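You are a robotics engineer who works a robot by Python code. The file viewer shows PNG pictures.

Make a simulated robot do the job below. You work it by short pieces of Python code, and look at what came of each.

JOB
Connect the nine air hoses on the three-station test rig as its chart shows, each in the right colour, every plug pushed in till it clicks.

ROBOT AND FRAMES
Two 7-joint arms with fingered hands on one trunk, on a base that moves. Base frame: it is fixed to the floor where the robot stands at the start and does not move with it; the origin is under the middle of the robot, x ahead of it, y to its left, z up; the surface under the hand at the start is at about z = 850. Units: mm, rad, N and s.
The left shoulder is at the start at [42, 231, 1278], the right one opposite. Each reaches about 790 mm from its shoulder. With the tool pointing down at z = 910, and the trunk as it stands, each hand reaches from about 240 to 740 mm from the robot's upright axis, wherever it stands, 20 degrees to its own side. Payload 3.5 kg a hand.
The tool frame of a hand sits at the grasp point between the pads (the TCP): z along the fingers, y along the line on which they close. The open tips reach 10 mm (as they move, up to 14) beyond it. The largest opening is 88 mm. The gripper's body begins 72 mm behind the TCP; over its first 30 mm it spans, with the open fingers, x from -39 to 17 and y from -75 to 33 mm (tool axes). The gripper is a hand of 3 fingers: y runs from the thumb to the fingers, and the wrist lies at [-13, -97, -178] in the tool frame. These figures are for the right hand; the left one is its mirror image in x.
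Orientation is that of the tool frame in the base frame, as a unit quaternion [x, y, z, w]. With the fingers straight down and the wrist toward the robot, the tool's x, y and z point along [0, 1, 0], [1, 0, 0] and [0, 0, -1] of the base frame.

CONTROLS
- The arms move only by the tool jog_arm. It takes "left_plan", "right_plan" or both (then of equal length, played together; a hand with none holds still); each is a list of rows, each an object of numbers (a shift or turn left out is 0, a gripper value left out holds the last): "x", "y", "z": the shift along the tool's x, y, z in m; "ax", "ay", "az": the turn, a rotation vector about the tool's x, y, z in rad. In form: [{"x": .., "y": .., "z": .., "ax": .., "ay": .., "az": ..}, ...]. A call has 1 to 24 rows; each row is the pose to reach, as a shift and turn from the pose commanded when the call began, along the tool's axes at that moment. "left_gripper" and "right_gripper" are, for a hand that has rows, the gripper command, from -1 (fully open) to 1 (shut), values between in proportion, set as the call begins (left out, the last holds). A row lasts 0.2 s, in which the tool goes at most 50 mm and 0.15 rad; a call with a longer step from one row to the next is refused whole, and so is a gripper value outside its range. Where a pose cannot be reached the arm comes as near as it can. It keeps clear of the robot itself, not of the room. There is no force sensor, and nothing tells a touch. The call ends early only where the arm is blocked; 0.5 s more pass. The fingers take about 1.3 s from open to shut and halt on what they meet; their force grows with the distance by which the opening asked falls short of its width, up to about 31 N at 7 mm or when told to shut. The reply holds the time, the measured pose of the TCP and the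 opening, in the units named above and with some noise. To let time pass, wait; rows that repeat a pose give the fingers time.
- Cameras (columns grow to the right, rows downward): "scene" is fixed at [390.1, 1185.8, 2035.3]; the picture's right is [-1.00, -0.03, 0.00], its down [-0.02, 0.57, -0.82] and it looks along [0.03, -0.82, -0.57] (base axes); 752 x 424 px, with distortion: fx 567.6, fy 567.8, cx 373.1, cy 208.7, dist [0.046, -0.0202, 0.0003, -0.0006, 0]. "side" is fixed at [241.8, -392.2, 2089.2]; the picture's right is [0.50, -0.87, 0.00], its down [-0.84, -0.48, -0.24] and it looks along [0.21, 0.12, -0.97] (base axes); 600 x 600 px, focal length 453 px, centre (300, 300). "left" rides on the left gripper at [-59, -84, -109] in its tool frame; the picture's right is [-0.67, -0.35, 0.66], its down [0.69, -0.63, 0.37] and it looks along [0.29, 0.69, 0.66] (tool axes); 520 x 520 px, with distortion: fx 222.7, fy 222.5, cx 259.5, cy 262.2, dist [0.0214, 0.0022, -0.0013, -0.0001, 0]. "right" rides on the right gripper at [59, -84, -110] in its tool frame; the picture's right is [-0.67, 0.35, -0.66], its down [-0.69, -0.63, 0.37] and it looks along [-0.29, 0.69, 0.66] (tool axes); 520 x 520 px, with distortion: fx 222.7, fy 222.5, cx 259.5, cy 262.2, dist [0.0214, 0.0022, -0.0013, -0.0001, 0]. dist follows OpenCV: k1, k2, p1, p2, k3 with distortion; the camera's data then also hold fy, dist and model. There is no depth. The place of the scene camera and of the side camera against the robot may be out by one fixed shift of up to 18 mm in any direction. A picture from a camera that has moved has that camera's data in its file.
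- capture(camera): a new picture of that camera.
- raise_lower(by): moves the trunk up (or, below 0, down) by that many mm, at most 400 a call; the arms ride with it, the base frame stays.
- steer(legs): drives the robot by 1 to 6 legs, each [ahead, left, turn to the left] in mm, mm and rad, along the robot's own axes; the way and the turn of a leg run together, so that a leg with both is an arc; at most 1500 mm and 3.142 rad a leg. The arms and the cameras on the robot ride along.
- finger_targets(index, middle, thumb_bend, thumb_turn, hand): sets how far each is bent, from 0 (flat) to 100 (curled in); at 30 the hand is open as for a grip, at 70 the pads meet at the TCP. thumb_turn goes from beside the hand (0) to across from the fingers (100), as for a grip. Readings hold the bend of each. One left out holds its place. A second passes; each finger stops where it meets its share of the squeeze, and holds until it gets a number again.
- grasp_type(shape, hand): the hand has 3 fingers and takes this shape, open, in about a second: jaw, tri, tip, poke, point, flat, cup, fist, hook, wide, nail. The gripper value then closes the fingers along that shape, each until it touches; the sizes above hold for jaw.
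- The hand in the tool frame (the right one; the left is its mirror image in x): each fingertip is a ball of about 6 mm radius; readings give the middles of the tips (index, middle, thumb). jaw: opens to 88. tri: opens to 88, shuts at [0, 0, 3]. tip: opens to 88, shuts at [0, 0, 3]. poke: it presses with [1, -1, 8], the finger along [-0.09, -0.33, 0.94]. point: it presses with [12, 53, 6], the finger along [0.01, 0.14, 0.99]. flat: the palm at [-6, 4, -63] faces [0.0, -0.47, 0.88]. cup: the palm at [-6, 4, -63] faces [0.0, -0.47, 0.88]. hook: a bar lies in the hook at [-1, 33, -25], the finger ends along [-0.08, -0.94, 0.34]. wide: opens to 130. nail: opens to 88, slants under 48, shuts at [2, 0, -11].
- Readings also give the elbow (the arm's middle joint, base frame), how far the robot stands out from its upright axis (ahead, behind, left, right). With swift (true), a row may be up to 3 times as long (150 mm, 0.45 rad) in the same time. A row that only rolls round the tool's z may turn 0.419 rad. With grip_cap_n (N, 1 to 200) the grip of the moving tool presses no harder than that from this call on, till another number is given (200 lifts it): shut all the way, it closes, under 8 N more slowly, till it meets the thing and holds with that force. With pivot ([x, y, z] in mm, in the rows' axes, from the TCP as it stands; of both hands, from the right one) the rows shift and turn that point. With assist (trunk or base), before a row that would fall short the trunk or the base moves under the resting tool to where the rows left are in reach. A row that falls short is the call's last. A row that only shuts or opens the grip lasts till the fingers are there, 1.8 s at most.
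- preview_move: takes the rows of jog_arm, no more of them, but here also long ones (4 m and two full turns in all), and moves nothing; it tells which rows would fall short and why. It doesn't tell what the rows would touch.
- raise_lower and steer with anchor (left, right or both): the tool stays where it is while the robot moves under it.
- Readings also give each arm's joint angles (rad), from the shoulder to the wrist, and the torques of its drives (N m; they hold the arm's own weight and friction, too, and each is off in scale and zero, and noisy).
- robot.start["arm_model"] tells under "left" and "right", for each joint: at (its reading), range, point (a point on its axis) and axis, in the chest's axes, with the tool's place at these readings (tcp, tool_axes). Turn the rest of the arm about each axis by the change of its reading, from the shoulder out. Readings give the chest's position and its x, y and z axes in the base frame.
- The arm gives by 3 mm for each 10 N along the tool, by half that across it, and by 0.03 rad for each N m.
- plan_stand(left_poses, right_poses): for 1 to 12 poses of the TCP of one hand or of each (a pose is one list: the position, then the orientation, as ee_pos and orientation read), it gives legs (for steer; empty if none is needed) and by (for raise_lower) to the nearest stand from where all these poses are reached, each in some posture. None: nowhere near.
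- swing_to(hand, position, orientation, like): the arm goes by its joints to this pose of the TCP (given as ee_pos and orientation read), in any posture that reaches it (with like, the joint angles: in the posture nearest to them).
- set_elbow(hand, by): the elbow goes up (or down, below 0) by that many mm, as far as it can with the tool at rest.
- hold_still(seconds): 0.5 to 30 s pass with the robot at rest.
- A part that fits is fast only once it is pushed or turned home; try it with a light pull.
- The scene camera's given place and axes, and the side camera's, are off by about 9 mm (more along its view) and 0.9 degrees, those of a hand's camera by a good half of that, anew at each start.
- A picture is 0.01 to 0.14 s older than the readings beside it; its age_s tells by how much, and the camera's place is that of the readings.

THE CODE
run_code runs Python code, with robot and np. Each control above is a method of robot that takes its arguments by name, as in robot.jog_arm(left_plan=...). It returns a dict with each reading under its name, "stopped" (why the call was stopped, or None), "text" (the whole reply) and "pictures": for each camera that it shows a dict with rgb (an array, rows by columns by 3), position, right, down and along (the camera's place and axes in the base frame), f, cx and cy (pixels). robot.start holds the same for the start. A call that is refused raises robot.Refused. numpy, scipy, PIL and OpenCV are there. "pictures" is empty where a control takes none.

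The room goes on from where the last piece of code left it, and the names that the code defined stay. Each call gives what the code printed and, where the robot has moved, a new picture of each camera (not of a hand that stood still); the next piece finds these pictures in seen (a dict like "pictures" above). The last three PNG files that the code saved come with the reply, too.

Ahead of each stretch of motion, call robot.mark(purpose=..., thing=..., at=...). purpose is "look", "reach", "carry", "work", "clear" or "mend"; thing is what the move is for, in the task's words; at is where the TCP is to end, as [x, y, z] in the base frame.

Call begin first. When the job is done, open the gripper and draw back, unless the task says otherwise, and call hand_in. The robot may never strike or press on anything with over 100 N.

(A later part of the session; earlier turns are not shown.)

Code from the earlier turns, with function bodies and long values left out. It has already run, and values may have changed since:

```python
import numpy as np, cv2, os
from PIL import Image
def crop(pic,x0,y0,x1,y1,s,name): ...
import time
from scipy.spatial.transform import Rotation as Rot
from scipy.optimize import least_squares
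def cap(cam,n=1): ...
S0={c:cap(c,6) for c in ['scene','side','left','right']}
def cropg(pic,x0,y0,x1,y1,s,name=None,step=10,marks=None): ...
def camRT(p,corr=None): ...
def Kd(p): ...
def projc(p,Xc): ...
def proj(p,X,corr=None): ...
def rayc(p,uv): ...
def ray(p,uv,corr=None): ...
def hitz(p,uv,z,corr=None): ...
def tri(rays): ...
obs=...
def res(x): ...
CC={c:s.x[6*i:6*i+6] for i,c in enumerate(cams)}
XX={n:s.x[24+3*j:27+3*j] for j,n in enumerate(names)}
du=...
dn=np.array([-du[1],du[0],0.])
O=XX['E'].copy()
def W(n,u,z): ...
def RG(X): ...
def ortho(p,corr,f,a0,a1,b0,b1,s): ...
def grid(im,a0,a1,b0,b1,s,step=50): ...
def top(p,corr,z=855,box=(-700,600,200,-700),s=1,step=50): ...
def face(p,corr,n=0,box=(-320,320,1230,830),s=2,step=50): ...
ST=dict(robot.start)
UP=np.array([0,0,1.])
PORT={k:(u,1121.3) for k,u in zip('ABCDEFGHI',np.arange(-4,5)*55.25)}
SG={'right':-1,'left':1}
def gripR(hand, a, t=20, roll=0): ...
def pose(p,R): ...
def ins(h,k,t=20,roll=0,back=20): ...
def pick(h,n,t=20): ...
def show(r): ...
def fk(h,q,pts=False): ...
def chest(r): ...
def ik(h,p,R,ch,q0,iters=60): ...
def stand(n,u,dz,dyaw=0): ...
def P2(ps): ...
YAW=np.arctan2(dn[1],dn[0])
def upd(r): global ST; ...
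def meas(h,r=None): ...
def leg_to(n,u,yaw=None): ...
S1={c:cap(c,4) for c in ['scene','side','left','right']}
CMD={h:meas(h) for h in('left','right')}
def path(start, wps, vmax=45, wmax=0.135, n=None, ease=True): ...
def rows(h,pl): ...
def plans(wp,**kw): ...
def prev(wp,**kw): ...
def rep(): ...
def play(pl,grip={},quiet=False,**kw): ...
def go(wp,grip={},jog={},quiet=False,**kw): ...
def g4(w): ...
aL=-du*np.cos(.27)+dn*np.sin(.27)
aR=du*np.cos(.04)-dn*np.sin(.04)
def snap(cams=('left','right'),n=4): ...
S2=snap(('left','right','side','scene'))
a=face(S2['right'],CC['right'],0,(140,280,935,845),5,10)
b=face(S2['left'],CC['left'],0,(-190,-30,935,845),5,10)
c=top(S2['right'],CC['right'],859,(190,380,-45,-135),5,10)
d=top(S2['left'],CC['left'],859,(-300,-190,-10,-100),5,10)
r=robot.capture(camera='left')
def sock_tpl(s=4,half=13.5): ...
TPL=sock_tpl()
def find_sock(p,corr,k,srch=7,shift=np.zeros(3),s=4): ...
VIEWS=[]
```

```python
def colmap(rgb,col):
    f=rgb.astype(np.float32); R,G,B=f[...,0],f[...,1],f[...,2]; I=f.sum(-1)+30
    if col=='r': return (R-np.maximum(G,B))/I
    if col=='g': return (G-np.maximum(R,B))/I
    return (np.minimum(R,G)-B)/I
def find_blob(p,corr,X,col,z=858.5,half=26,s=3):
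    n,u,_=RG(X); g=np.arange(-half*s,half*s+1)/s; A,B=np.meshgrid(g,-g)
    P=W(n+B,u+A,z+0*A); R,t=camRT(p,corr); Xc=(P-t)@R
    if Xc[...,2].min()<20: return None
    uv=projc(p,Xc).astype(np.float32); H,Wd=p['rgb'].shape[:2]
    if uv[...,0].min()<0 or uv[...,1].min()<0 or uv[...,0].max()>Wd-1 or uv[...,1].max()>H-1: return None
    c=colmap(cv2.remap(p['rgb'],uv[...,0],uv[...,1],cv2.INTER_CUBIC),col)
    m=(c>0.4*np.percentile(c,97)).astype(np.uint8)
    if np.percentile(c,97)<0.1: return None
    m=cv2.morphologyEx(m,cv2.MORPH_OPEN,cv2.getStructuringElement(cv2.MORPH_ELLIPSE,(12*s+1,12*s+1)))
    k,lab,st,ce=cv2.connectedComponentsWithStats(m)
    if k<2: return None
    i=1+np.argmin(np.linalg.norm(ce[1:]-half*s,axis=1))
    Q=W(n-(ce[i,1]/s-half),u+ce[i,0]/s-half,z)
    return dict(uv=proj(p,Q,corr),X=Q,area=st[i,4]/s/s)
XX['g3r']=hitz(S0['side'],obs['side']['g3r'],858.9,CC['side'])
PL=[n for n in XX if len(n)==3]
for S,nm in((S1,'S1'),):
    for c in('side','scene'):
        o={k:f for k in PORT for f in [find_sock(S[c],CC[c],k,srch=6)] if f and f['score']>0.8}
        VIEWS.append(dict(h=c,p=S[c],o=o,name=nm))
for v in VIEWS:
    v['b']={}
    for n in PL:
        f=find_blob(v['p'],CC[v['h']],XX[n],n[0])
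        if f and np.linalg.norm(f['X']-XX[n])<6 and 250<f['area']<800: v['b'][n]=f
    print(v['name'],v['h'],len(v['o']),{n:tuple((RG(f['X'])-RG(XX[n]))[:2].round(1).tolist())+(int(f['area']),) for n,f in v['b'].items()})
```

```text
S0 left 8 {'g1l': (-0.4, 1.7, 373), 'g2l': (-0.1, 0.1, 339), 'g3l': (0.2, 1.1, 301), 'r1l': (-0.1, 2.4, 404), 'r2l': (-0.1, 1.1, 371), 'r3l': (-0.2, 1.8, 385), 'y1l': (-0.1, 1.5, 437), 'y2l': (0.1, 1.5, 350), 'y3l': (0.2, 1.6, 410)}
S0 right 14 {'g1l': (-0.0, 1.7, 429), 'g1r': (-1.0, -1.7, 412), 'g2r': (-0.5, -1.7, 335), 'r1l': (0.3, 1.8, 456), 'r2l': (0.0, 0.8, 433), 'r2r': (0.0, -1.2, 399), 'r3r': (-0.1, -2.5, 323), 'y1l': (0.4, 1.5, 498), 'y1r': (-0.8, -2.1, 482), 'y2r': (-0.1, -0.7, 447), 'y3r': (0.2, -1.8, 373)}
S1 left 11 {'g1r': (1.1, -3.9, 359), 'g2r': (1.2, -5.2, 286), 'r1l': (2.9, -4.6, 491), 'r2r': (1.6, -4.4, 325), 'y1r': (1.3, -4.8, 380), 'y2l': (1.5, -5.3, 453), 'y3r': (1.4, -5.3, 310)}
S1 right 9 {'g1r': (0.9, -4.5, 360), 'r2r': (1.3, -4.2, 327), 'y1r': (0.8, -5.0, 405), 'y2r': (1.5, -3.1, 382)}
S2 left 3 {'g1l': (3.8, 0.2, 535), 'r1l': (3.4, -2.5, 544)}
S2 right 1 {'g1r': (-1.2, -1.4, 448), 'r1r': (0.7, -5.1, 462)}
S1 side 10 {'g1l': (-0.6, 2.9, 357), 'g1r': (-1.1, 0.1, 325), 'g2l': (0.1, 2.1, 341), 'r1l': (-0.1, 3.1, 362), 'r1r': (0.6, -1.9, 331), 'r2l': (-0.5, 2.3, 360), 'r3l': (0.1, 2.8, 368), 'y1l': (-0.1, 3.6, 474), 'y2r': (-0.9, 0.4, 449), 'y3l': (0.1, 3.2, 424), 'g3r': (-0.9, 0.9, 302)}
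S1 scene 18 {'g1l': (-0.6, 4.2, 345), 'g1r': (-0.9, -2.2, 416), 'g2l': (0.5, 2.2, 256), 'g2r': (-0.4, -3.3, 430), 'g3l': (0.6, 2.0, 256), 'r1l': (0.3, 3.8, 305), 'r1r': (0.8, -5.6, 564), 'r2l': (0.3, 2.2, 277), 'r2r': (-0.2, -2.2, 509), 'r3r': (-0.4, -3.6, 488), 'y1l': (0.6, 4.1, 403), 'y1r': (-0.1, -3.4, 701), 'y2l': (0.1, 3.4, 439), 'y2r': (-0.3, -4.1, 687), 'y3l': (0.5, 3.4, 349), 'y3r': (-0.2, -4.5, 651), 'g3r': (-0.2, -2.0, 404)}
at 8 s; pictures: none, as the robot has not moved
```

```python
def ports_from(g):
    # g: dn0,du0,dyaw,zu,zl,su,sl,sst
    P={k:(i*g[5],g[3]) for k,i in zip('ABCDEFGHI',range(-4,5))}
    for j,a in enumerate('LMR'):
        for i in range(3): P[a+str(i+1)]=((j-1)*g[7]+(i-1)*g[6],g[4])
    return P
def WW(g,n,u,z): return W(g[0]+n+g[2]*u,g[1]+u-g[2]*n,z)
for v in VIEWS:
    if 'stand' not in v: v['stand']=0 if v['name']=='S0' else 1
def runBA(verbose=True):
    global BAres
    cams=['left','right','side','scene']; nV=len(VIEWS); pl=sorted({n for v in VIEWS for n in v.get('b',{})}); nS=max(v['stand'] for v in VIEWS)+1
    g0=np.array([0,0,0,1121.3,884,55.25,48.1,171.2,858.5])
    def unpack(x):
        i=0; C=x[:24].reshape(4,6); g=x[24:33]; B=x[33:33+3*nS].reshape(-1,3); j=33+3*nS; E=x[j:j+6*nV].reshape(-1,6); X=x[j+6*nV:].reshape(-1,2); return C,g,B,E,X
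    def res(x):
        C,g,B,E,X=unpack(x); P=ports_from(g); r=[]
        for i,v in enumerate(VIEWS):
            c=cams.index(v['h']); hand=c<2
            pts=[WW(g,0,*P[k]) for k in v['o']]+[W(X[pl.index(n),0],X[pl.index(n),1],g[8]) for n in v.get('b',{})]
            if not pts: r.append(E[i]); continue
            pts=np.array(pts); uv=np.array([f['uv'] for f in v['o'].values()]+[f['uv'] for f in v.get('b',{}).values()])
            sg=np.array([0.12 if hand else 0.25]*len(v['o'])+[(0.6 if v['name']!='S2' else 1.5) if v['h']!='scene' else 1.2]*len(v.get('b',{})))
            if hand:
                b=B[v['stand']]; c0=W(-655,0,0); pts=pts+np.array([b[0],b[1],0])+np.cross([0,0,b[2]],pts-c0)
            r.append(((proj(v['p'],pts,C[c]+(E[i] if hand else 0))-uv)/sg[:,None]).ravel())
            r.append(E[i]/np.array([.7]*3+[.002]*3))
        r.append((C[:2]/np.array([3]*3+[.006]*3)).ravel()); r.append((C[2:]/np.array([9]*3+[.012]*3)).ravel())
        r.append((B/np.array([3,3,.004])).ravel())
        return np.concatenate(r)
    x0=np.r_[np.array([CC[c] for c in cams]).ravel(),g0,np.zeros(3*nS+6*nV),np.array([RG(XX[n])[:2] for n in pl]).ravel()]
    s=least_squares(res,x0,loss='soft_l1',x_scale='jac'); C,g,B,E,X=unpack(s.x)
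    sd=np.sqrt(np.diag(np.linalg.inv(s.jac.T@s.jac))); Cs,gs,Bs,Es,Xs=unpack(sd)
    if verbose:
        print('rms',np.sqrt(np.mean(s.fun**2)))
        for i,c in enumerate(cams): print(c,C[i,:3],C[i,3:]*1000,'+-',Cs[i,:3],Cs[i,3:]*1000)
        print('g',g,g[2]*1000,gs); print('B',B[:,:2],B[:,2]*1000); print('E',np.c_[E[:,:3],E[:,3:]*1000])
    BAres=dict(C=dict(zip(cams,C)),g=g,B=B,E=E,X=dict(zip(pl,X))); return BAres
b=runBA()
```

```text
rms 0.3617678783088205
left [-0.95  0.98  3.24] [-8.51 -1.44 -1.39] +- [1.74 1.93 2.44] [2.4  1.73 2.1 ]
right [ 4.71  2.54 -1.23] [-3.24  2.39  6.53] +- [2.02 2.08 2.27] [2.42 2.02 2.28]
side [0.92 2.1  6.55] [-13.79   6.5   -2.27] +- [3.42 3.4  2.68] [1.77 1.88 3.33]
scene [-0.08  0.01  7.3 ] [14.39 -3.81  8.08] +- [5.68 3.87 4.46] [1.71 2.88 2.44]
g [   0.23    0.2    -0.   1123.51  886.99   55.05   48.03  170.16  861.68] -0.20688503605526165 [2.94 3.1  0.   1.97 2.13 0.1  0.1  0.31 2.25]
B [[-0.21 -1.11]
 [ 0.22  0.4 ]] [ 0.16 -0.69]
E [[-0.56 -0.39 -0.19 -0.33 -0.35 -0.23]
 [-0.18  0.15 -0.11 -0.04  0.92 -0.05]
 [ 0.37  0.35  0.46 -0.86  0.1  -1.14]
 [ 0.04  0.09 -0.11 -0.43 -1.2   0.49]
 [ 0.06  0.07 -0.09  0.59  0.08  1.27]
 [ 0.29 -0.13  0.16  0.14  0.45  0.07]
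 [ 0.   -0.    0.   -0.    0.   -0.  ]
 [-0.    0.    0.    0.   -0.   -0.  ]]
at 8 s; pictures: none, as the robot has not moved
```

```python
NOM={}
for h in('left','right'):
    Rn=np.array([[-0.670,0.6855,0.2845],[-0.347,-0.6285,0.696],[0.656,0.3675,0.6595]]) if h=='left' else np.array([[-0.671,-0.685,-0.283],[0.3495,-0.629,0.694],[-0.6535,0.367,0.662]])
    U,_,Vt=np.linalg.svd(Rn); NOM[h]=(U@Vt,np.array([-59*SG[h],-84,-109.]))
def camtool(h,C=None):
    C=CC[h] if C is None else C; R,t=NOM[h]; return R@Rot.from_rotvec(C[3:]).as_matrix(), t+R@C[:3]
def projtool(h,p,X,C=None):
    R,t=camtool(h,C); return projc(p,(np.asarray(X,float)-t)@R)
def circ3(h,p,c,r,C=None):
    R,t=camtool(h,C); v=np.array(c)-t; v/=np.linalg.norm(v); a=np.cross(v,[0,0,1]);a/=np.linalg.norm(a); b_=np.cross(v,a); th=np.linspace(0,2*np.pi,40)
    return projtool(h,p,np.array(c)+r*(np.outer(np.cos(th),a)+np.outer(np.sin(th),b_)),C)
def over(p,box,s,curves=(),gain=1,cols=None):
    x0,y0,x1,y1=box; q=dict(p); q['rgb']=np.clip(255*(p['rgbf']/255)**(1/gain),0,255).astype(np.uint8)
    im=cropg(q,x0,y0,x1,y1,s)
    for i,c in enumerate(curves):
        for uv in np.atleast_2d(c):
            cv2.circle(im,(int(round((uv[0]-x0+.5)*s-.5)),int(round((uv[1]-y0+.5)*s-.5))),1,cols[i] if cols else (255,0,255),-1)
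    return im
ims=[]
for S,st in((S1,robot.start),(S2,S2['left']['st'])):
    row=[]
    for h in('left','right'):
        cs=[circ3(h,S[h],c,6,b['C'][h]) for c in st[h+'_fingertips']]
        row.append(over(S[h],(195,230,325,405) ,5,cs,gain=1.8))
    ims.append(np.hstack(row))
Image.fromarray(ims[0]).save('a.png');Image.fromarray(ims[1]).save('b.png')
```

```text
at 8 s; pictures: a.png, b.png
```

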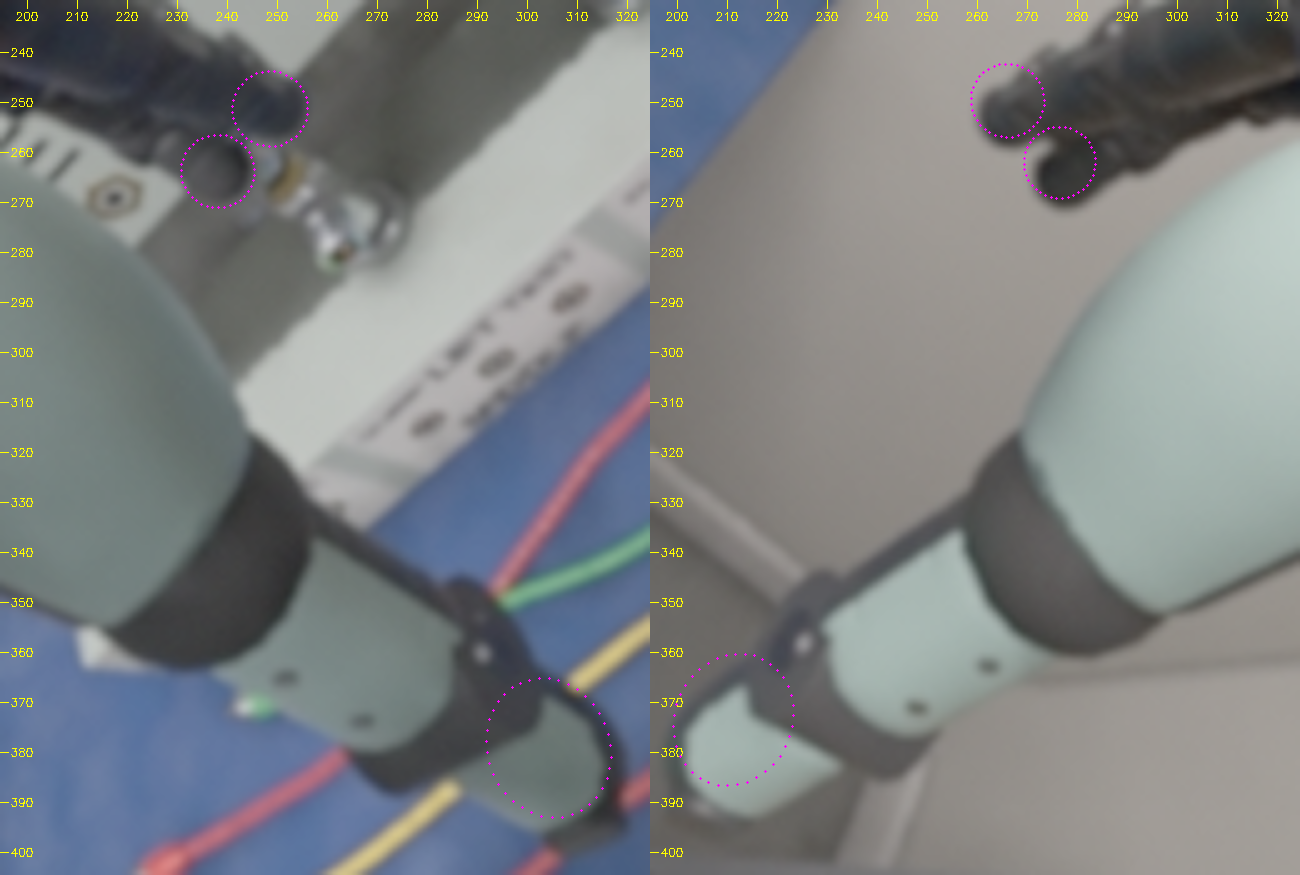

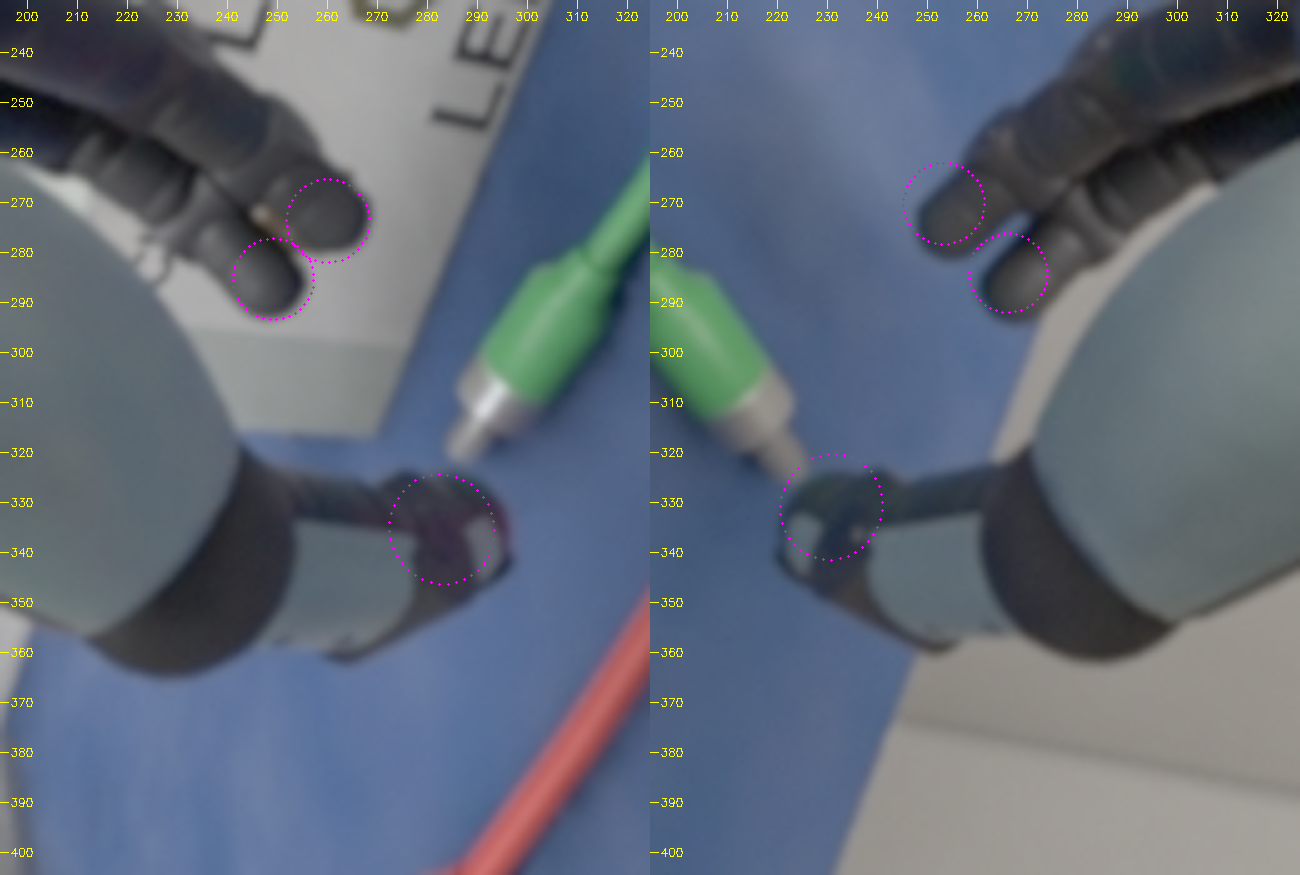

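```python
TIPOBS=[('left',robot.start['left_fingertips'][0],(248.7,251.3)),('left',robot.start['left_fingertips'][1],(238,264.3)),
('right',robot.start['right_fingertips'][0],(267.3,252.2)),('right',robot.start['right_fingertips'][1],(277.7,264.2)),
('left',ST['left_fingertips'][0],(261,272.6)),('left',ST['left_fingertips'][1],(248.3,285.6)),
('right',ST['right_fingertips'][0],(255.3,273.9)),('right',ST['right_fingertips'][1],(267.5,286.7))]
def runBA(verbose=True):
    global BAres
    cams=['left','right','side','scene']; nV=len(VIEWS); pl=sorted({n for v in VIEWS for n in v.get('b',{})}); nS=max(v['stand'] for v in VIEWS)+1
    def unpack(x):
        C=x[:24].reshape(4,6); g=np.r_[x[24:29],55,48,170,x[29]]; B=x[30:30+3*nS].reshape(-1,3); j=30+3*nS; E=x[j:j+6*nV].reshape(-1,6); X=x[j+6*nV:].reshape(-1,2); return C,g,B,E,X
    def res(x):
        C,g,B,E,X=unpack(x); P=ports_from(g); r=[]
        for i,v in enumerate(VIEWS):
            c=cams.index(v['h']); hand=c<2
            pts=[WW(g,0,*P[k]) for k in v['o']]+[W(X[pl.index(n),0],X[pl.index(n),1],g[8]) for n in v.get('b',{})]
            if not pts: r.append(E[i]); continue
            pts=np.array(pts); uv=np.array([f['uv'] for f in v['o'].values()]+[f['uv'] for f in v.get('b',{}).values()])
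            sg=np.array([0.12 if hand else 0.25]*len(v['o'])+[(0.6 if v['name']!='S2' else 1.5) if v['h']!='scene' else 1.2]*len(v.get('b',{})))
            if hand:
                b=B[v['stand']]; c0=W(-655,0,0); pts=pts+np.array([b[0],b[1],0])+np.cross([0,0,b[2]],pts-c0)
            r.append(((proj(v['p'],pts,C[c]+(E[i] if hand else 0))-uv)/sg[:,None]).ravel())
            r.append(E[i]/np.array([.7]*3+[.002]*3))
        for h,X3,uv in TIPOBS: r.append((projtool(h,S0[h],X3,C[cams.index(h)])-uv)/0.7)
        r.append((C[:2]/np.array([3]*3+[.006]*3)).ravel()); r.append((C[2:]/np.array([9]*3+[.012]*3)).ravel())
        r.append((B/np.array([3,3,.004])).ravel())
        return np.concatenate(r)
    x0=np.r_[np.array([CC[c] for c in cams]).ravel(),[0,0,0,1122,885,860],np.zeros(3*nS+6*nV),np.array([RG(XX[n])[:2] for n in pl]).ravel()]
    s=least_squares(res,x0,loss='soft_l1',x_scale='jac'); C,g,B,E,X=unpack(s.x)
    sd=np.sqrt(np.diag(np.linalg.inv(s.jac.T@s.jac))); Cs,gs,Bs,Es,Xs=unpack(sd)
    if verbose:
        print('rms',np.sqrt(np.mean(s.fun**2)))
        for i,c in enumerate(cams): print(c,C[i,:3],C[i,3:]*1000,'+-',Cs[i,:3],Cs[i,3:]*1000)
        print('g',g,g[2]*1000,gs); print('B',B[:,:2],B[:,2]*1000); print('E',np.c_[E[:,:3],E[:,3:]*1000][-6:])
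    BAres=dict(C=dict(zip(cams,C)),g=g,B=B,E=E,X=dict(zip(pl,X))); return BAres
def adopt(b,stand):
    # move my rig frame onto the fitted rig, as seen from this stand
    global O,dn,du,PORT,ZP,YAW
    g=b['g']; B=b['B'][stand]; c0=W(-655,0,0)
    f=lambda P:P+np.array([B[0],B[1],0])+np.cross([0,0,B[2]],P-c0)
    for n,x in b['X'].items(): XX[n]=f(W(x[0],x[1],g[8]))
    o=f(WW(g,0,0,0)); d=f(WW(g,0,100,0))-o
    O=o; du=d/np.linalg.norm(d); dn=np.array([-du[1],du[0],0.]); PORT=ports_from(g); ZP=g[8]; YAW=np.arctan2(dn[1],dn[0])
    for c in b['C']: CC[c]=b['C'][c].copy()
b=runBA(); adopt(b,1)
print(O,YAW,ZP,PORT['A'],PORT['L1'])
for n in PL: print(n,RG(XX[n]))
# plug model
DIM=dict(r=8.0,Lc=8.0,Lb=28.0,rp=3.2,Lp=14.0,r1=6.3,r2=4.5,Ls=35.0)
def frame_from(a):
    a=a/np.linalg.norm(a); e=np.cross(a,[0.13,0.21,0.97]); e/=np.linalg.norm(e); return a,e,np.cross(a,e)
def plug_curves(X,a,cam,D=DIM):
    # X shoulder centre, a axis, cam camera centre, all in one frame; 3D outline curves
    a=a/np.linalg.norm(a); w=cam-X; wp=w-(w@a)*a; d=np.linalg.norm(wp); e1=wp/d; e2=np.cross(a,e1)
    def ring(s,r,full=False):
        t=np.linspace(-1,1,25)*(np.pi if full else np.arccos(r/d)); return X+s*a+r*(np.outer(np.cos(t),e1)+np.outer(np.sin(t),e2))
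    def side(s0,s1,r0,r1,sg,n=12):
        t=np.linspace(0,1,n); s=s0+(s1-s0)*t; r=r0+(r1-r0)*t; c=r/d
        return X+np.outer(s,a)+np.outer(r*c,e1)+np.outer(sg*r*np.sqrt(1-c*c),e2)
    C=[ring(0,D['r']),ring(-D['Lc'],D['r']),ring(-D['Lb'],D['r'],True),ring(D['Lp'],D['rp']),ring(-D['Ls'],D['r2'])]
    for sg in(1,-1): C+=[side(-D['Lb'],0,D['r'],D['r'],sg),side(0,D['Lp'],D['rp'],D['rp'],sg),side(-D['Ls'],-D['Lb'],D['r2'],D['r1'],sg,5)]
    return np.vstack(C)
def ovw(p,corr,X,a,box,s,gain=1.5):
    R,t=camRT(p,corr); return over(p,box,s,[proj(p,plug_curves(X,a,t),corr)],gain,[(0,255,255)])
a_=du*np.cos(.2)-dn*np.sin(.2)
im1=ovw(S2['right'],CC['right'],XX['r1r']+a_*19,a_,(120,115,200,215),9)
im2=ovw(S2['right'],CC['right'],XX['g1r']+aR*19,aR,(175,250,245,350),9)
Image.fromarray(np.hstack([im1,im2])).save('a.png')
```

```text
rms 0.3962426899335697
left [-1.24  1.11  5.48] [-8.27 -0.99 -1.01] +- [0.43 0.45 1.1 ] [2.03 1.63 1.8 ]
right [3.64 0.49 0.21] [-3.52  2.52  6.88] +- [0.46 0.5  1.07] [2.21 1.93 1.87]
side [0.98 0.63 8.8 ] [-13.78   6.51  -2.  ] +- [2.94 2.98 1.49] [1.76 1.85 3.08]
scene [-1.78  0.8   8.38] [14.18 -3.73  8.18] +- [5.14 3.48 3.52] [1.68 2.72 2.32]
g [   1.25   -1.14   -0.   1122.55  886.18   55.     48.    170.    860.95] -0.5181994928722307 [  2.22   2.69   0.     0.72   0.76  55.    48.   170.     1.01]
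B [[-0.25 -0.5 ]
 [ 0.62 -0.06]] [-0.01 -0.94]
E [[ 0.04  0.34  0.51 -0.84 -0.12 -1.14]
 [ 0.05  0.3  -0.07 -0.93 -1.22  0.36]
 [ 0.11  0.07 -0.15  0.56  0.16  1.31]
 [ 0.48 -0.15  0.08  0.25  0.63  0.2 ]
 [ 0.    0.   -0.   -0.    0.   -0.  ]
 [ 0.   -0.   -0.    0.    0.   -0.  ]]
[ 592.27 -431.68    0.  ] -0.3319228354390686 860.9466103052731 (np.float64(-220.0), np.float64(1122.5458313795727)) (np.float64(-218.0), np.float64(886.1760149361812))
g1l [ -43.93 -213.91  860.95]
g1r [-111.49  337.03  860.95]
g2l [-220.32 -414.82  860.95]
g2r [-222.58  142.54  860.95]
g3l [-348.79 -303.73  860.95]
r1l [ -78.69 -315.81  860.95]
r1r [-68.93 233.69 860.95]
r2l [-174.98 -393.79  860.95]
r2r [-175.48  162.14  860.95]
r3l [-325.4  -496.55  860.95]
r3r [-325.     60.03  860.95]
y1l [-129.55 -400.12  860.95]
y1r [-130.06  155.61  860.95]
y2l [-259.63 -225.11  860.95]
y2r [-259.39  331.41  860.95]
y3l [-291.31 -431.05  860.95]
y3r [-293.02  125.98  860.95]
g3r [-349.12  254.05  860.95]
at 8 s; pictures: a.png
```

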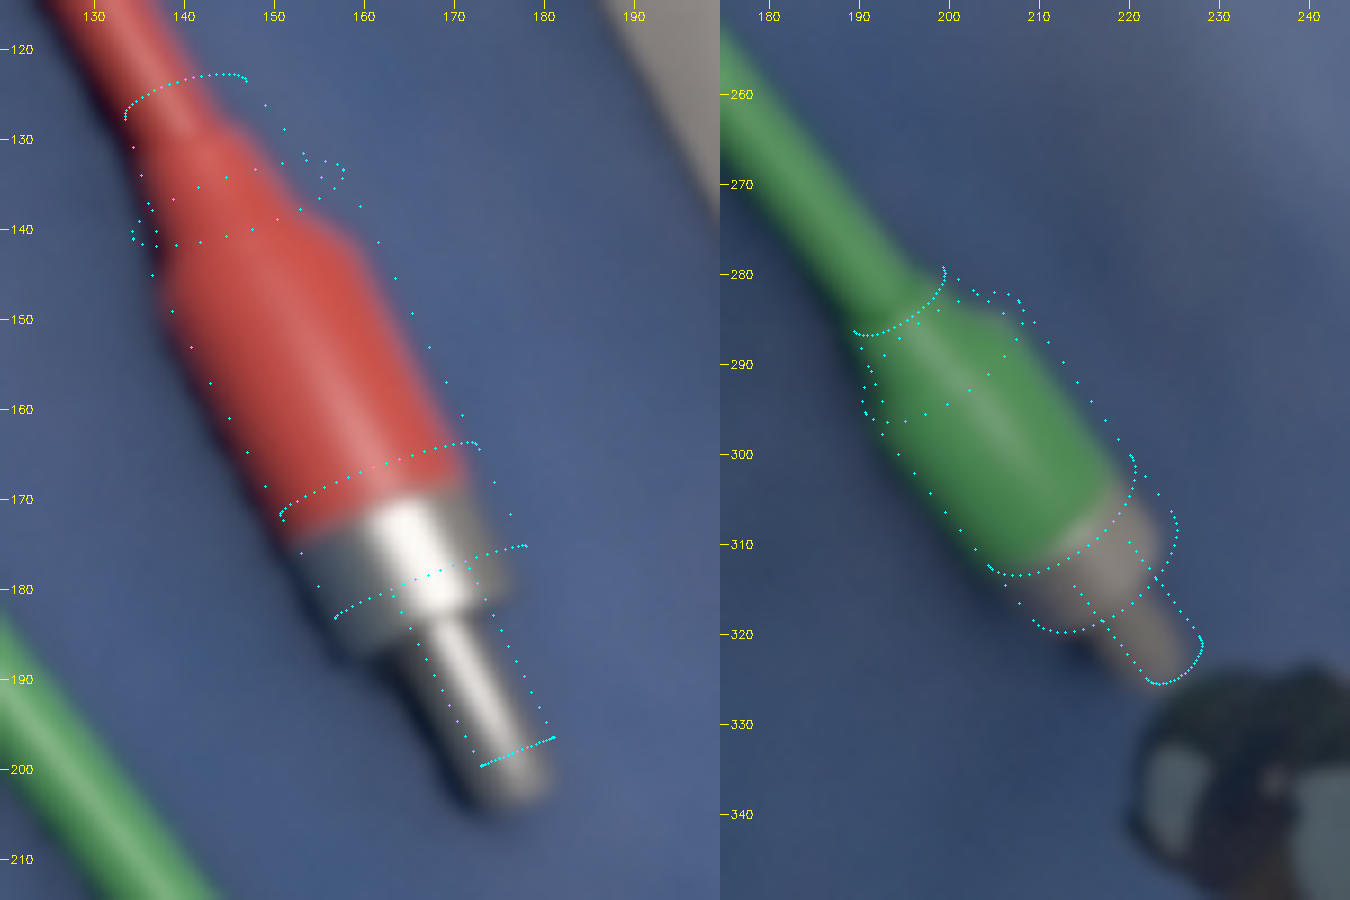

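```python
_RC={}
def raygrid(p,box,ss):
    key=(p['f'],box,ss)
    if key not in _RC:
        x0,y0,x1,y1=box; xs=x0+(np.arange((x1-x0)*ss)+.5)/ss-.5; ys=y0+(np.arange((y1-y0)*ss)+.5)/ss-.5
        U,V=np.meshgrid(xs,ys); _RC[key]=rayc(p,np.c_[U.ravel(),V.ravel()]).reshape(len(ys),len(xs),3)
    return _RC[key]
def cast(V,X,a,D,hose=9):
    # camera-frame ray cast of the plug; class 1 coloured, 2 metal
    segs=[(0,D['Lp'],D['rp'],D['rp'],2),(-D['Lc'],0,D['r'],D['r'],2),(-D['Lb'],-D['Lc'],D['r'],D['r'],1),(-D['Ls'],-D['Lb'],D['r2'],D['r1'],1),(-D['Ls']-hose,-D['Ls'],3,3,1)]
    o=-X; os_=o@a; op=o-os_*a; vs=V@a; vp=V-vs[...,None]*a; A0=1-vs*vs; B0=vp@op; C0=op@op
    T=np.full(vs.shape,np.inf); cl=np.zeros(vs.shape,np.int8); K=np.zeros(vs.shape); cap_=np.zeros(vs.shape)
    for s0,s1,r0,r1,c in segs:
        k=(r1-r0)/(s1-s0); q=r0+k*(os_-s0); A=A0-(k*vs)**2; B=B0-q*k*vs; C=C0-q*q; d=B*B-A*C
        t=(-B-np.sqrt(np.maximum(d,0)))/A; s=os_+t*vs; m=(d>0)&(s>=s0)&(s<=s1)&(t<T)&(t>0)
        T[m]=t[m]; cl[m]=c; K[m]=k; cap_[m]=0
        for s,r,sg in((s0,r0,-1),(s1,r1,1)):
            if (os_-s)*sg<=0: continue
            t=(s-os_)/vs; m=(C0+2*t*B0+t*t*A0<r*r)&(t<T)&(t>0); T[m]=t[m]; cl[m]=c; cap_[m]=sg
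    Tf=np.where(cl>0,T,0); N=op+Tf[...,None]*vp; N/=np.linalg.norm(N,axis=-1,keepdims=True)+1e-9
    N=N-K[...,None]*a; N/=np.linalg.norm(N,axis=-1,keepdims=True)+1e-9; N=np.where(cap_[...,None]!=0,cap_[...,None]*a,N)
    return cl,N,os_+Tf*vs
def chroma(f,col):
    R,G,B=f[...,0],f[...,1],f[...,2]
    if col=='r': return (48*R-65*G+17*B)/60
    if col=='g': return -(48*R-65*G+17*B)/60
    return np.maximum((R+G)/2-B,0)
def basis(p,box,X,a,D,sig,ss=3):
    V=raygrid(p,box,ss); cl,N,s=cast(V,X,a,D); m=(cl==1).astype(np.float32)
    v=X/np.linalg.norm(X); e2=np.cross(a,v); e2/=np.linalg.norm(e2); n2=N@e2; na=N@a
    L=np.stack([m,m*n2,m*n2*n2,m*na],-1).astype(np.float32)
    L=cv2.GaussianBlur(L,(0,0),sig*ss); return cv2.resize(L,(box[2]-box[0],box[3]-box[1]),interpolation=cv2.INTER_AREA)
def plugbox(p,X,a,D,pad=7):
    uv=projc(p,plug_curves(X,a,np.zeros(3),D)); lo=np.floor(uv.min(0)-pad).astype(int); hi=np.ceil(uv.max(0)+pad).astype(int)
    H,Wd=p['rgb'].shape[:2]; return (int(max(lo[0],0)),int(max(lo[1],0)),int(min(hi[0],Wd)),int(min(hi[1],H)))
def plugmask(p,box,X,a,D,grow=5):
    D2=dict(D); cl,_,s=cast(raygrid(p,box,1),X,a,D2,hose=1); m=cv2.dilate((cl>0).astype(np.uint8),cv2.getStructuringElement(cv2.MORPH_ELLIPSE,(2*grow+1,)*2))
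    return m>0
def plugres(p,box,mask,col,X,a,D,sig):
    I=chroma(p['rgbf'][box[1]:box[3],box[0]:box[2]],col); L=basis(p,box,X,a,D,sig)
    A=np.c_[L[mask],np.ones(mask.sum())]; c=np.linalg.lstsq(A,I[mask],rcond=None)[0]
    return (A@c-I[mask])/max(abs(c[0]),10),c
def gn(f,x0,steps,it=8,verbose=False):
    x=np.array(x0,float); r=f(x)
    for i in range(it):
        J=np.stack([(f(x+d)-f(x-d))/2 for d in np.diag(steps)],1)
        dx=-np.linalg.solve(J.T@J+1e-6*np.eye(len(x)),J.T@r); dx*=min(1,8/np.abs(dx).max())
        ok=False
        for al in(1,.5,.2):
            r2=f(x+al*dx*steps)
            if r2@r2<r@r: x=x+al*dx*steps; r=r2; ok=True; break
        if not ok or np.abs(dx).max()<0.05: break
    return x,r,np.sqrt(np.diag(np.linalg.inv(J.T@J+1e-6*np.eye(len(x)))))*steps
def tocam(p,corr,X,a):
    R,t=camRT(p,corr); return (X-t)@R,a@R
def axis(yaw,pitch=0): return (dn*np.cos(yaw)-du*np.sin(yaw))*np.cos(pitch)+UP*np.sin(pitch)
# shape fit on the red plug seen from the side
p=S2['right']; DIM=dict(r=7.5,Lc=7.7,Lb=27.5,rp=3.5,Lp=14.5,r1=5.5,r2=4.0,Ls=35.0)
x0=np.r_[RG(XX['r1r']+a_*22)[:2],-np.pi/2-.2,7.5,27.5,5.5,4,35,1.0]
def un(x):
    D=dict(DIM,r=x[3],Lb=x[4],r1=x[5],r2=x[6],Ls=x[7]); return tocam(p,CC['right'],W(x[0],x[1],859.7),axis(x[2]))+(D,x[8])
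Xc,ac,D,_=un(x0); box=plugbox(p,Xc,ac,D); mask=plugmask(p,box,Xc,ac,D)
t0=time.time(); x,r,sd=gn(lambda x:plugres(p,box,mask,'r',*un(x))[0]/0.05,x0,np.array([.2,.2,.01,.1,.3,.2,.2,.3,.1]),15)
print(x,sd,np.sqrt(np.mean(r*r)),time.time()-t0)
Xc,ac,D,sg=un(x)
im=over(p,(120,115,200,215),9,[projc(p,plug_curves(Xc,ac,np.zeros(3),D))],1.8,[(0,255,255)])
rr=np.zeros(mask.shape); rr[mask]=r*0.05; rr=cv2.resize(np.clip(128+rr*400,0,255).astype(np.uint8),(700,900),interpolation=0)
Image.fromarray(np.hstack([im,np.dstack([rr]*3)])).save('a.png')
```

```text
[-72.72 254.05  -1.74   7.14  26.09   5.47   3.74  33.78   1.6 ] [0.04 0.02 0.   0.02 0.05 0.06 0.07 0.15 0.02] 0.6725781322551028 2.0401451587677
at 8 s; pictures: a.png
```

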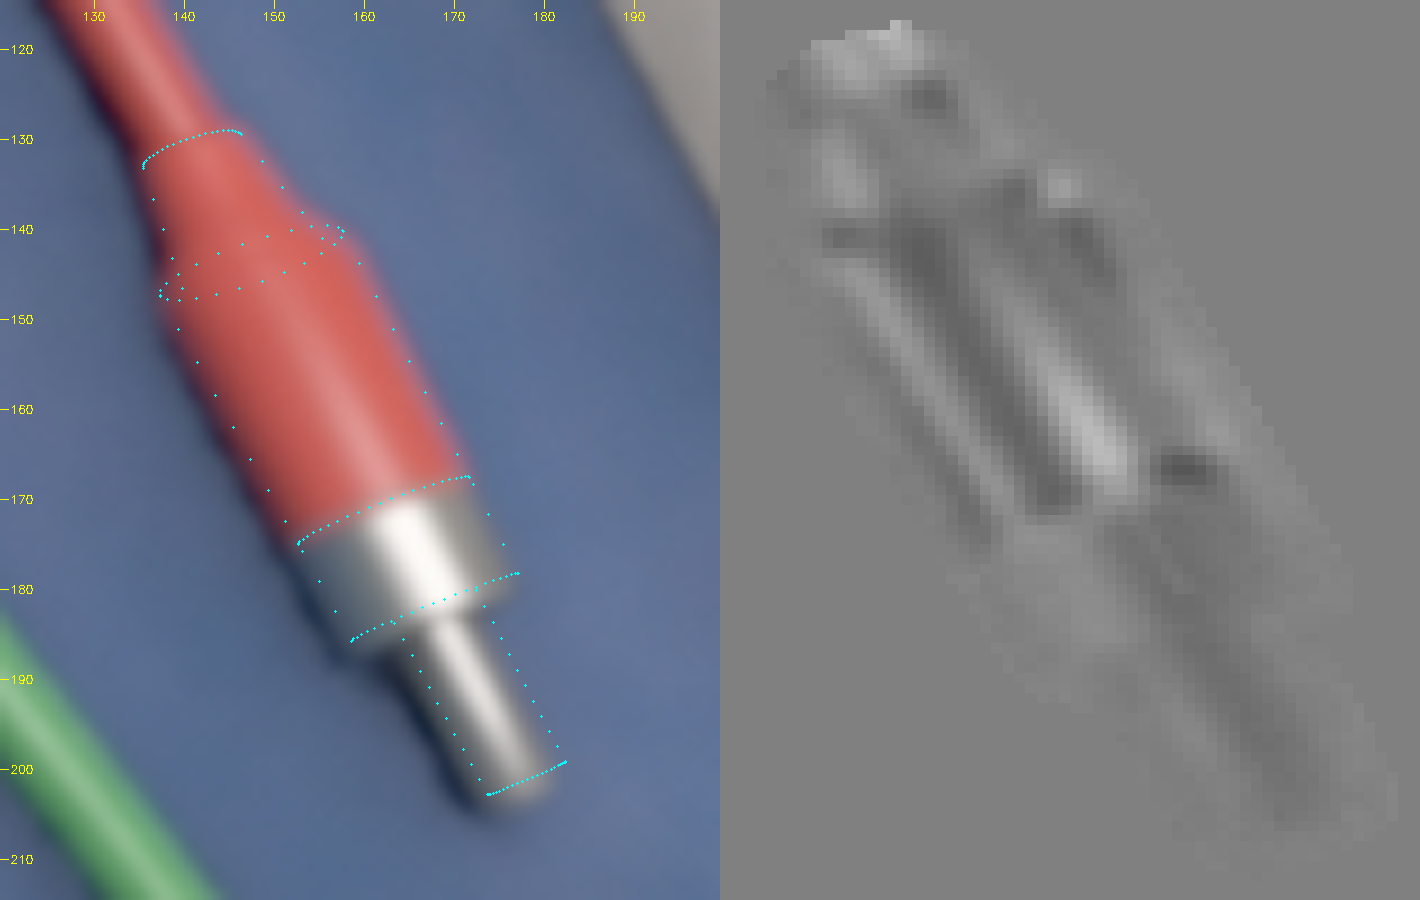

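```python
DIM=dict(r=7.3,Lc=8.2,Lb=26.6,rp=3.4,Lp=15,r1=5.5,r2=3.9,Ls=34.3)
def tool_hit(h,p,uv,ax,val):
    R,t=camtool(h); v=rayc(p,uv)@R.T; return t+v*((val-t[ax])/v[:,ax])[:,None]
print(tool_hit('right',S2['right'],[(255.3,274),(268,260),(288,243),(310,235),(328,230)],0,6.5))
print(tool_hit('right',S2['right'],[(231,334),(252,343),(283,340),(320,305),(350,280)],0,0))
def viewcorr(p,h,ks=None,srch=5,minscore=0.85,verbose=True):
    # camera pose in the rig frame from the sockets seen, with the reading as prior
    o={k:f for k in (ks or PORT) for f in [find_sock(p,CC[h],k,srch=srch)] if f and f['score']>minscore}
    if not o: print('no sockets'); return CC[h].copy(),o
    pts=np.array([W(0,*PORT[k]) for k in o]); uv=np.array([f['uv'] for f in o.values()])
    sg=np.array([max(0.12,f['size']*0.005) for f in o.values()])
    s=least_squares(lambda e:np.r_[((proj(p,pts,CC[h]+e)-uv)/sg[:,None]).ravel(),e[:3]/1.0,e[3:]/0.0025],np.zeros(6),loss='soft_l1',x_scale=[1,1,1,.003,.003,.003])
    R,t=camRT(p)
    if verbose: print(h,'sock',{k:round(f['score'],2) for k,f in o.items()},'shift',RG(O+R@s.x[:3]),s.x[3:]*1000,'res',np.abs(s.fun[:-6]).max().round(1))
    return CC[h]+s.x,o
def fit_table(p,corr,X,yaw,col,z=None,grow=5):
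    z=ZT+7.5 if z is None else z
    x0=np.r_[RG(X)[:2],yaw]
    un=lambda x:tocam(p,corr,W(x[0],x[1],z),axis(x[2]))
    for rep_ in range(2):
        Xc,ac=un(x0); box=plugbox(p,Xc,ac,DIM); mask=plugmask(p,box,Xc,ac,DIM,grow)
        x0,r,sd=gn(lambda x:plugres(p,box,mask,col,*un(x),DIM,1.6)[0]/0.05,x0,np.array([.3,.3,.015]),10)
    Xc,ac=un(x0); c=projc(p,Xc-10*ac).round().astype(int)
    im=over(p,(max(c[0]-40,0),max(c[1]-40,0),max(c[0]-40,0)+80,max(c[1]-40,0)+80),8,[projc(p,plug_curves(Xc,ac,np.zeros(3),DIM))],1.8,[(0,255,255)])
    print('plug',x0,'yaw deg',np.degrees(x0[2]).round(1),'rms',np.sqrt(np.mean(r*r)).round(2))
    return W(x0[0],x0[1],z),axis(x0[2]),im
ZT=852.2
cl,_=viewcorr(S2['left'],'left'); cr,_=viewcorr(S2['right'],'right')
PLl=fit_table(S2['left'],cl,XX['g1l']+aL*20,np.pi/2-.27,'g'); PLr=fit_table(S2['right'],cr,XX['g1r']+aR*20,-np.pi/2-.04,'g')
Image.fromarray(np.hstack([PLl[2],PLr[2]])).save('a.png')
# table height from the rig's lower edge
a=face(S2['right'],cr,0,(190,280,900,840),8,5); b_=face(S2['left'],cl,0,(-150,-60,900,840),8,5)
Image.fromarray(np.hstack([a,b_])).save('b.png')
```

```text
[[  6.5   21.55  -0.09]
 [  6.5   32.65  -8.36]
 [  6.5   41.94 -24.89]
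 [  6.5   35.04 -45.85]
 [  6.5   28.61 -59.9 ]]
[[ -0.   -23.41   4.52]
 [  0.   -33.26 -21.18]
 [  0.   -35.01 -42.98]
 [  0.   -20.8  -59.12]
 [  0.   -11.53 -72.08]]
left sock {'L2': 0.95, 'L3': 0.96, 'M1': 0.96} shift [-0.24  0.07 -0.05] [0.27 0.02 1.03] res 0.2
right sock {'R3': 0.97} shift [0.24 0.11 0.43] [0.14 0.51 0.41] res 0.0
plug [ -39.05 -232.31    1.3 ] yaw deg 74.3 rms 0.84
plug [-111.98  355.86   -1.62] yaw deg -92.7 rms 0.89
at 8 s; pictures: a.png, b.png
```

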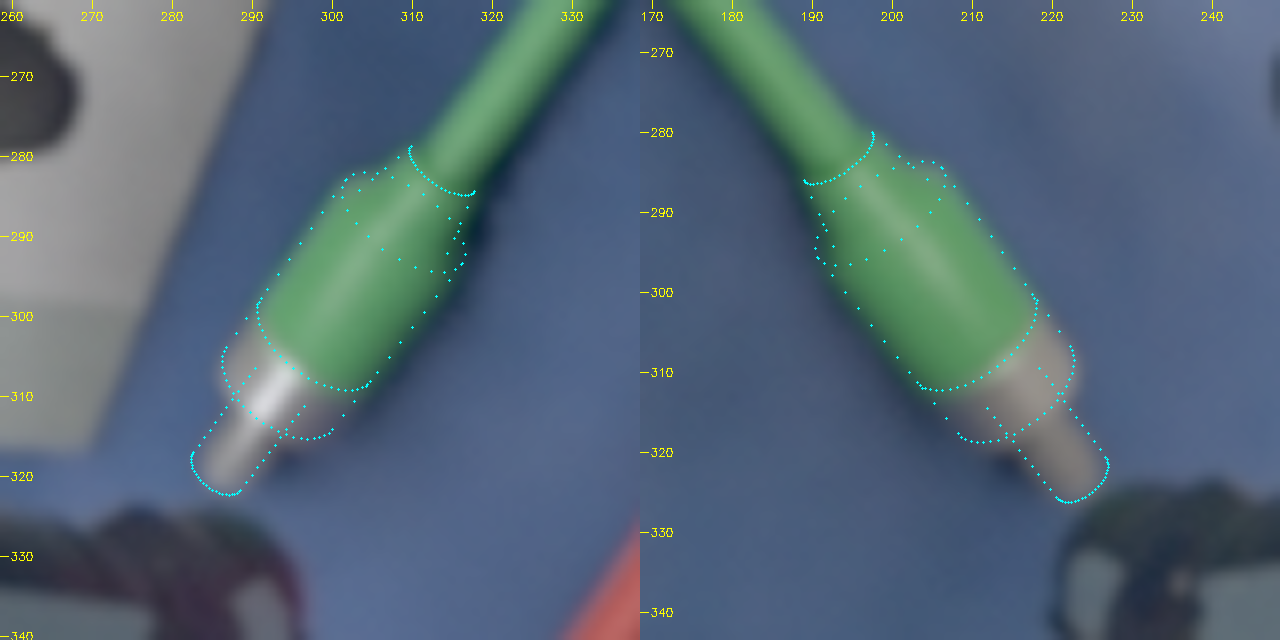

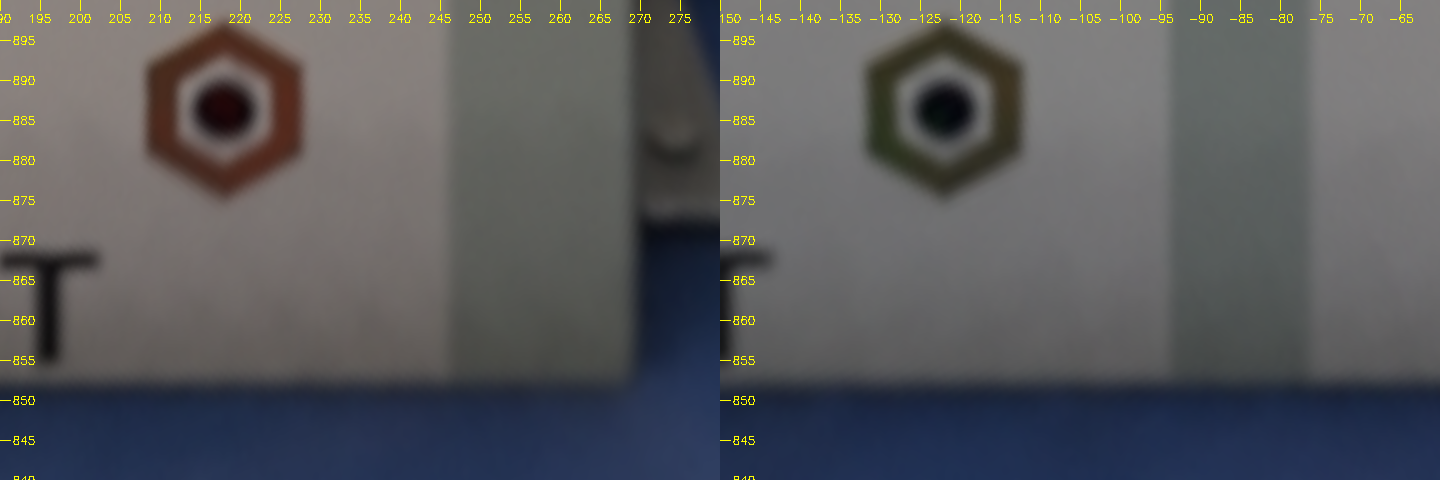

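```python
def toolpose(p,corr,h):
    Rw,tw=camRT(p,corr); Rt,tt=camtool(h); R=Rw@Rt.T; return tw-R@tt,R
OFF={h:(np.zeros(3),np.eye(3)) for h in('left','right')}
def setoff(h,p,corr):
    pa,Ra=toolpose(p,corr,h); OFF[h]=(pa-CMD[h][0],Ra@CMD[h][1].T)
    print(h,'actual',RG(pa),'off',RG(O+OFF[h][0]),RG(O+Rot.from_matrix(OFF[h][1]).as_rotvec()*1000))
def cmd(h,p,R): return p-OFF[h][0],OFF[h][1].T@R
setoff('left',S2['left'],cl); setoff('right',S2['right'],cr)
TILT=16
def grasp_pose(h,X,a,roll=0,side=0,up=3.0,back=18):
    R=gripR(h,a,TILT,roll); d=np.cross(a,R[:,1]); d*=np.sign(d[2])
    return X-a*back+d*up+R[:,1]*side,R
gl=grasp_pose('left',PLl[0],PLl[1],7,-2,3.5); gr=grasp_pose('right',PLr[0],PLr[1])
print(RG(gl[0]),RG(gr[0]))
robot.mark(purpose='reach',thing='green hose (both plugs)',at=[float(v) for v in gr[0]])
wp={'left':[cmd('left',gl[0]+UP*26-dn*5,gl[1]),cmd('left',*gl)],'right':[cmd('right',gr[0]+UP*24,gr[1]),cmd('right',*gr)]}
r=go(wp,grip={'left':g4(26),'right':g4(28)},vmax=14)
print(ST['left_fingertips'],ST['right_fingertips'])
S3=snap()
def inhand(S,s=5): return np.hstack([over(S[h],(195,225,335,365),s,gain=1.7) for h in('left','right')])
Image.fromarray(inhand(S3)).save('a.png')
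cl,_=viewcorr(S3['left'],'left'); cr,_=viewcorr(S3['right'],'right')
setoff('left',S3['left'],cl); setoff('right',S3['right'],cr)
```

```text
left actual [ -71.57 -208.96  912.63] off [ 2.59  2.26 -2.37] [-1.5  -5.41  3.02]
right actual [-120.83  333.93  911.6 ] off [ 0.55  3.08 -0.4 ] [-5.72  2.05  2.5 ]
[ -46.23 -215.63  862.93] [-111.13  337.88  862.7 ]
left nuz [ -48.7 -216.4  864.1] err [ 0.1  1.5 -1.2] rot(mrad) [-3. -2.  1.] w 26.8 q [1.461, 1.117, -1.655, 1.707, 0.84, -0.93, 1.389] elbow [-355. -395. 1160.]
right nuz [-110.4  335.   863.4] err [1.2 0.2 0.3] rot(mrad) [-5.  3. -4.] w 27.5 q [0.785, 0.976, -0.696, 1.869, 1.031, -1.756, 1.363] elbow [-417.  492. 1021.]
clock 10.1 chest [-640.6   40.9 1148.3]
[[-5.1, 18.7, 2.8], [9.4, 19.4, 3.0], [0.5, -20.4, 1.8]] [[5.0, 20.9, 2.8], [-9.3, 19.9, 2.3], [0.4, -20.9, 2.9]]
left sock {'L2': 0.97, 'L3': 0.97} shift [ 0.55 -0.63 -0.67] [-0.77  0.19 -0.17] res 0.1
right sock {'R3': 0.97} shift [ 0.04  0.63 -0.14] [-0.75  0.2   0.15] res 0.0
left actual [ -46.39 -216.99  863.58] off [ 2.43  0.9  -1.72] [-0.03 -2.92  4.29]
right actual [-111.28  335.81  862.33] off [ 0.4   1.01 -0.77] [-9.38  1.45 -4.67]
at 10 s; pictures: scene, right, left, side, a.png
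```

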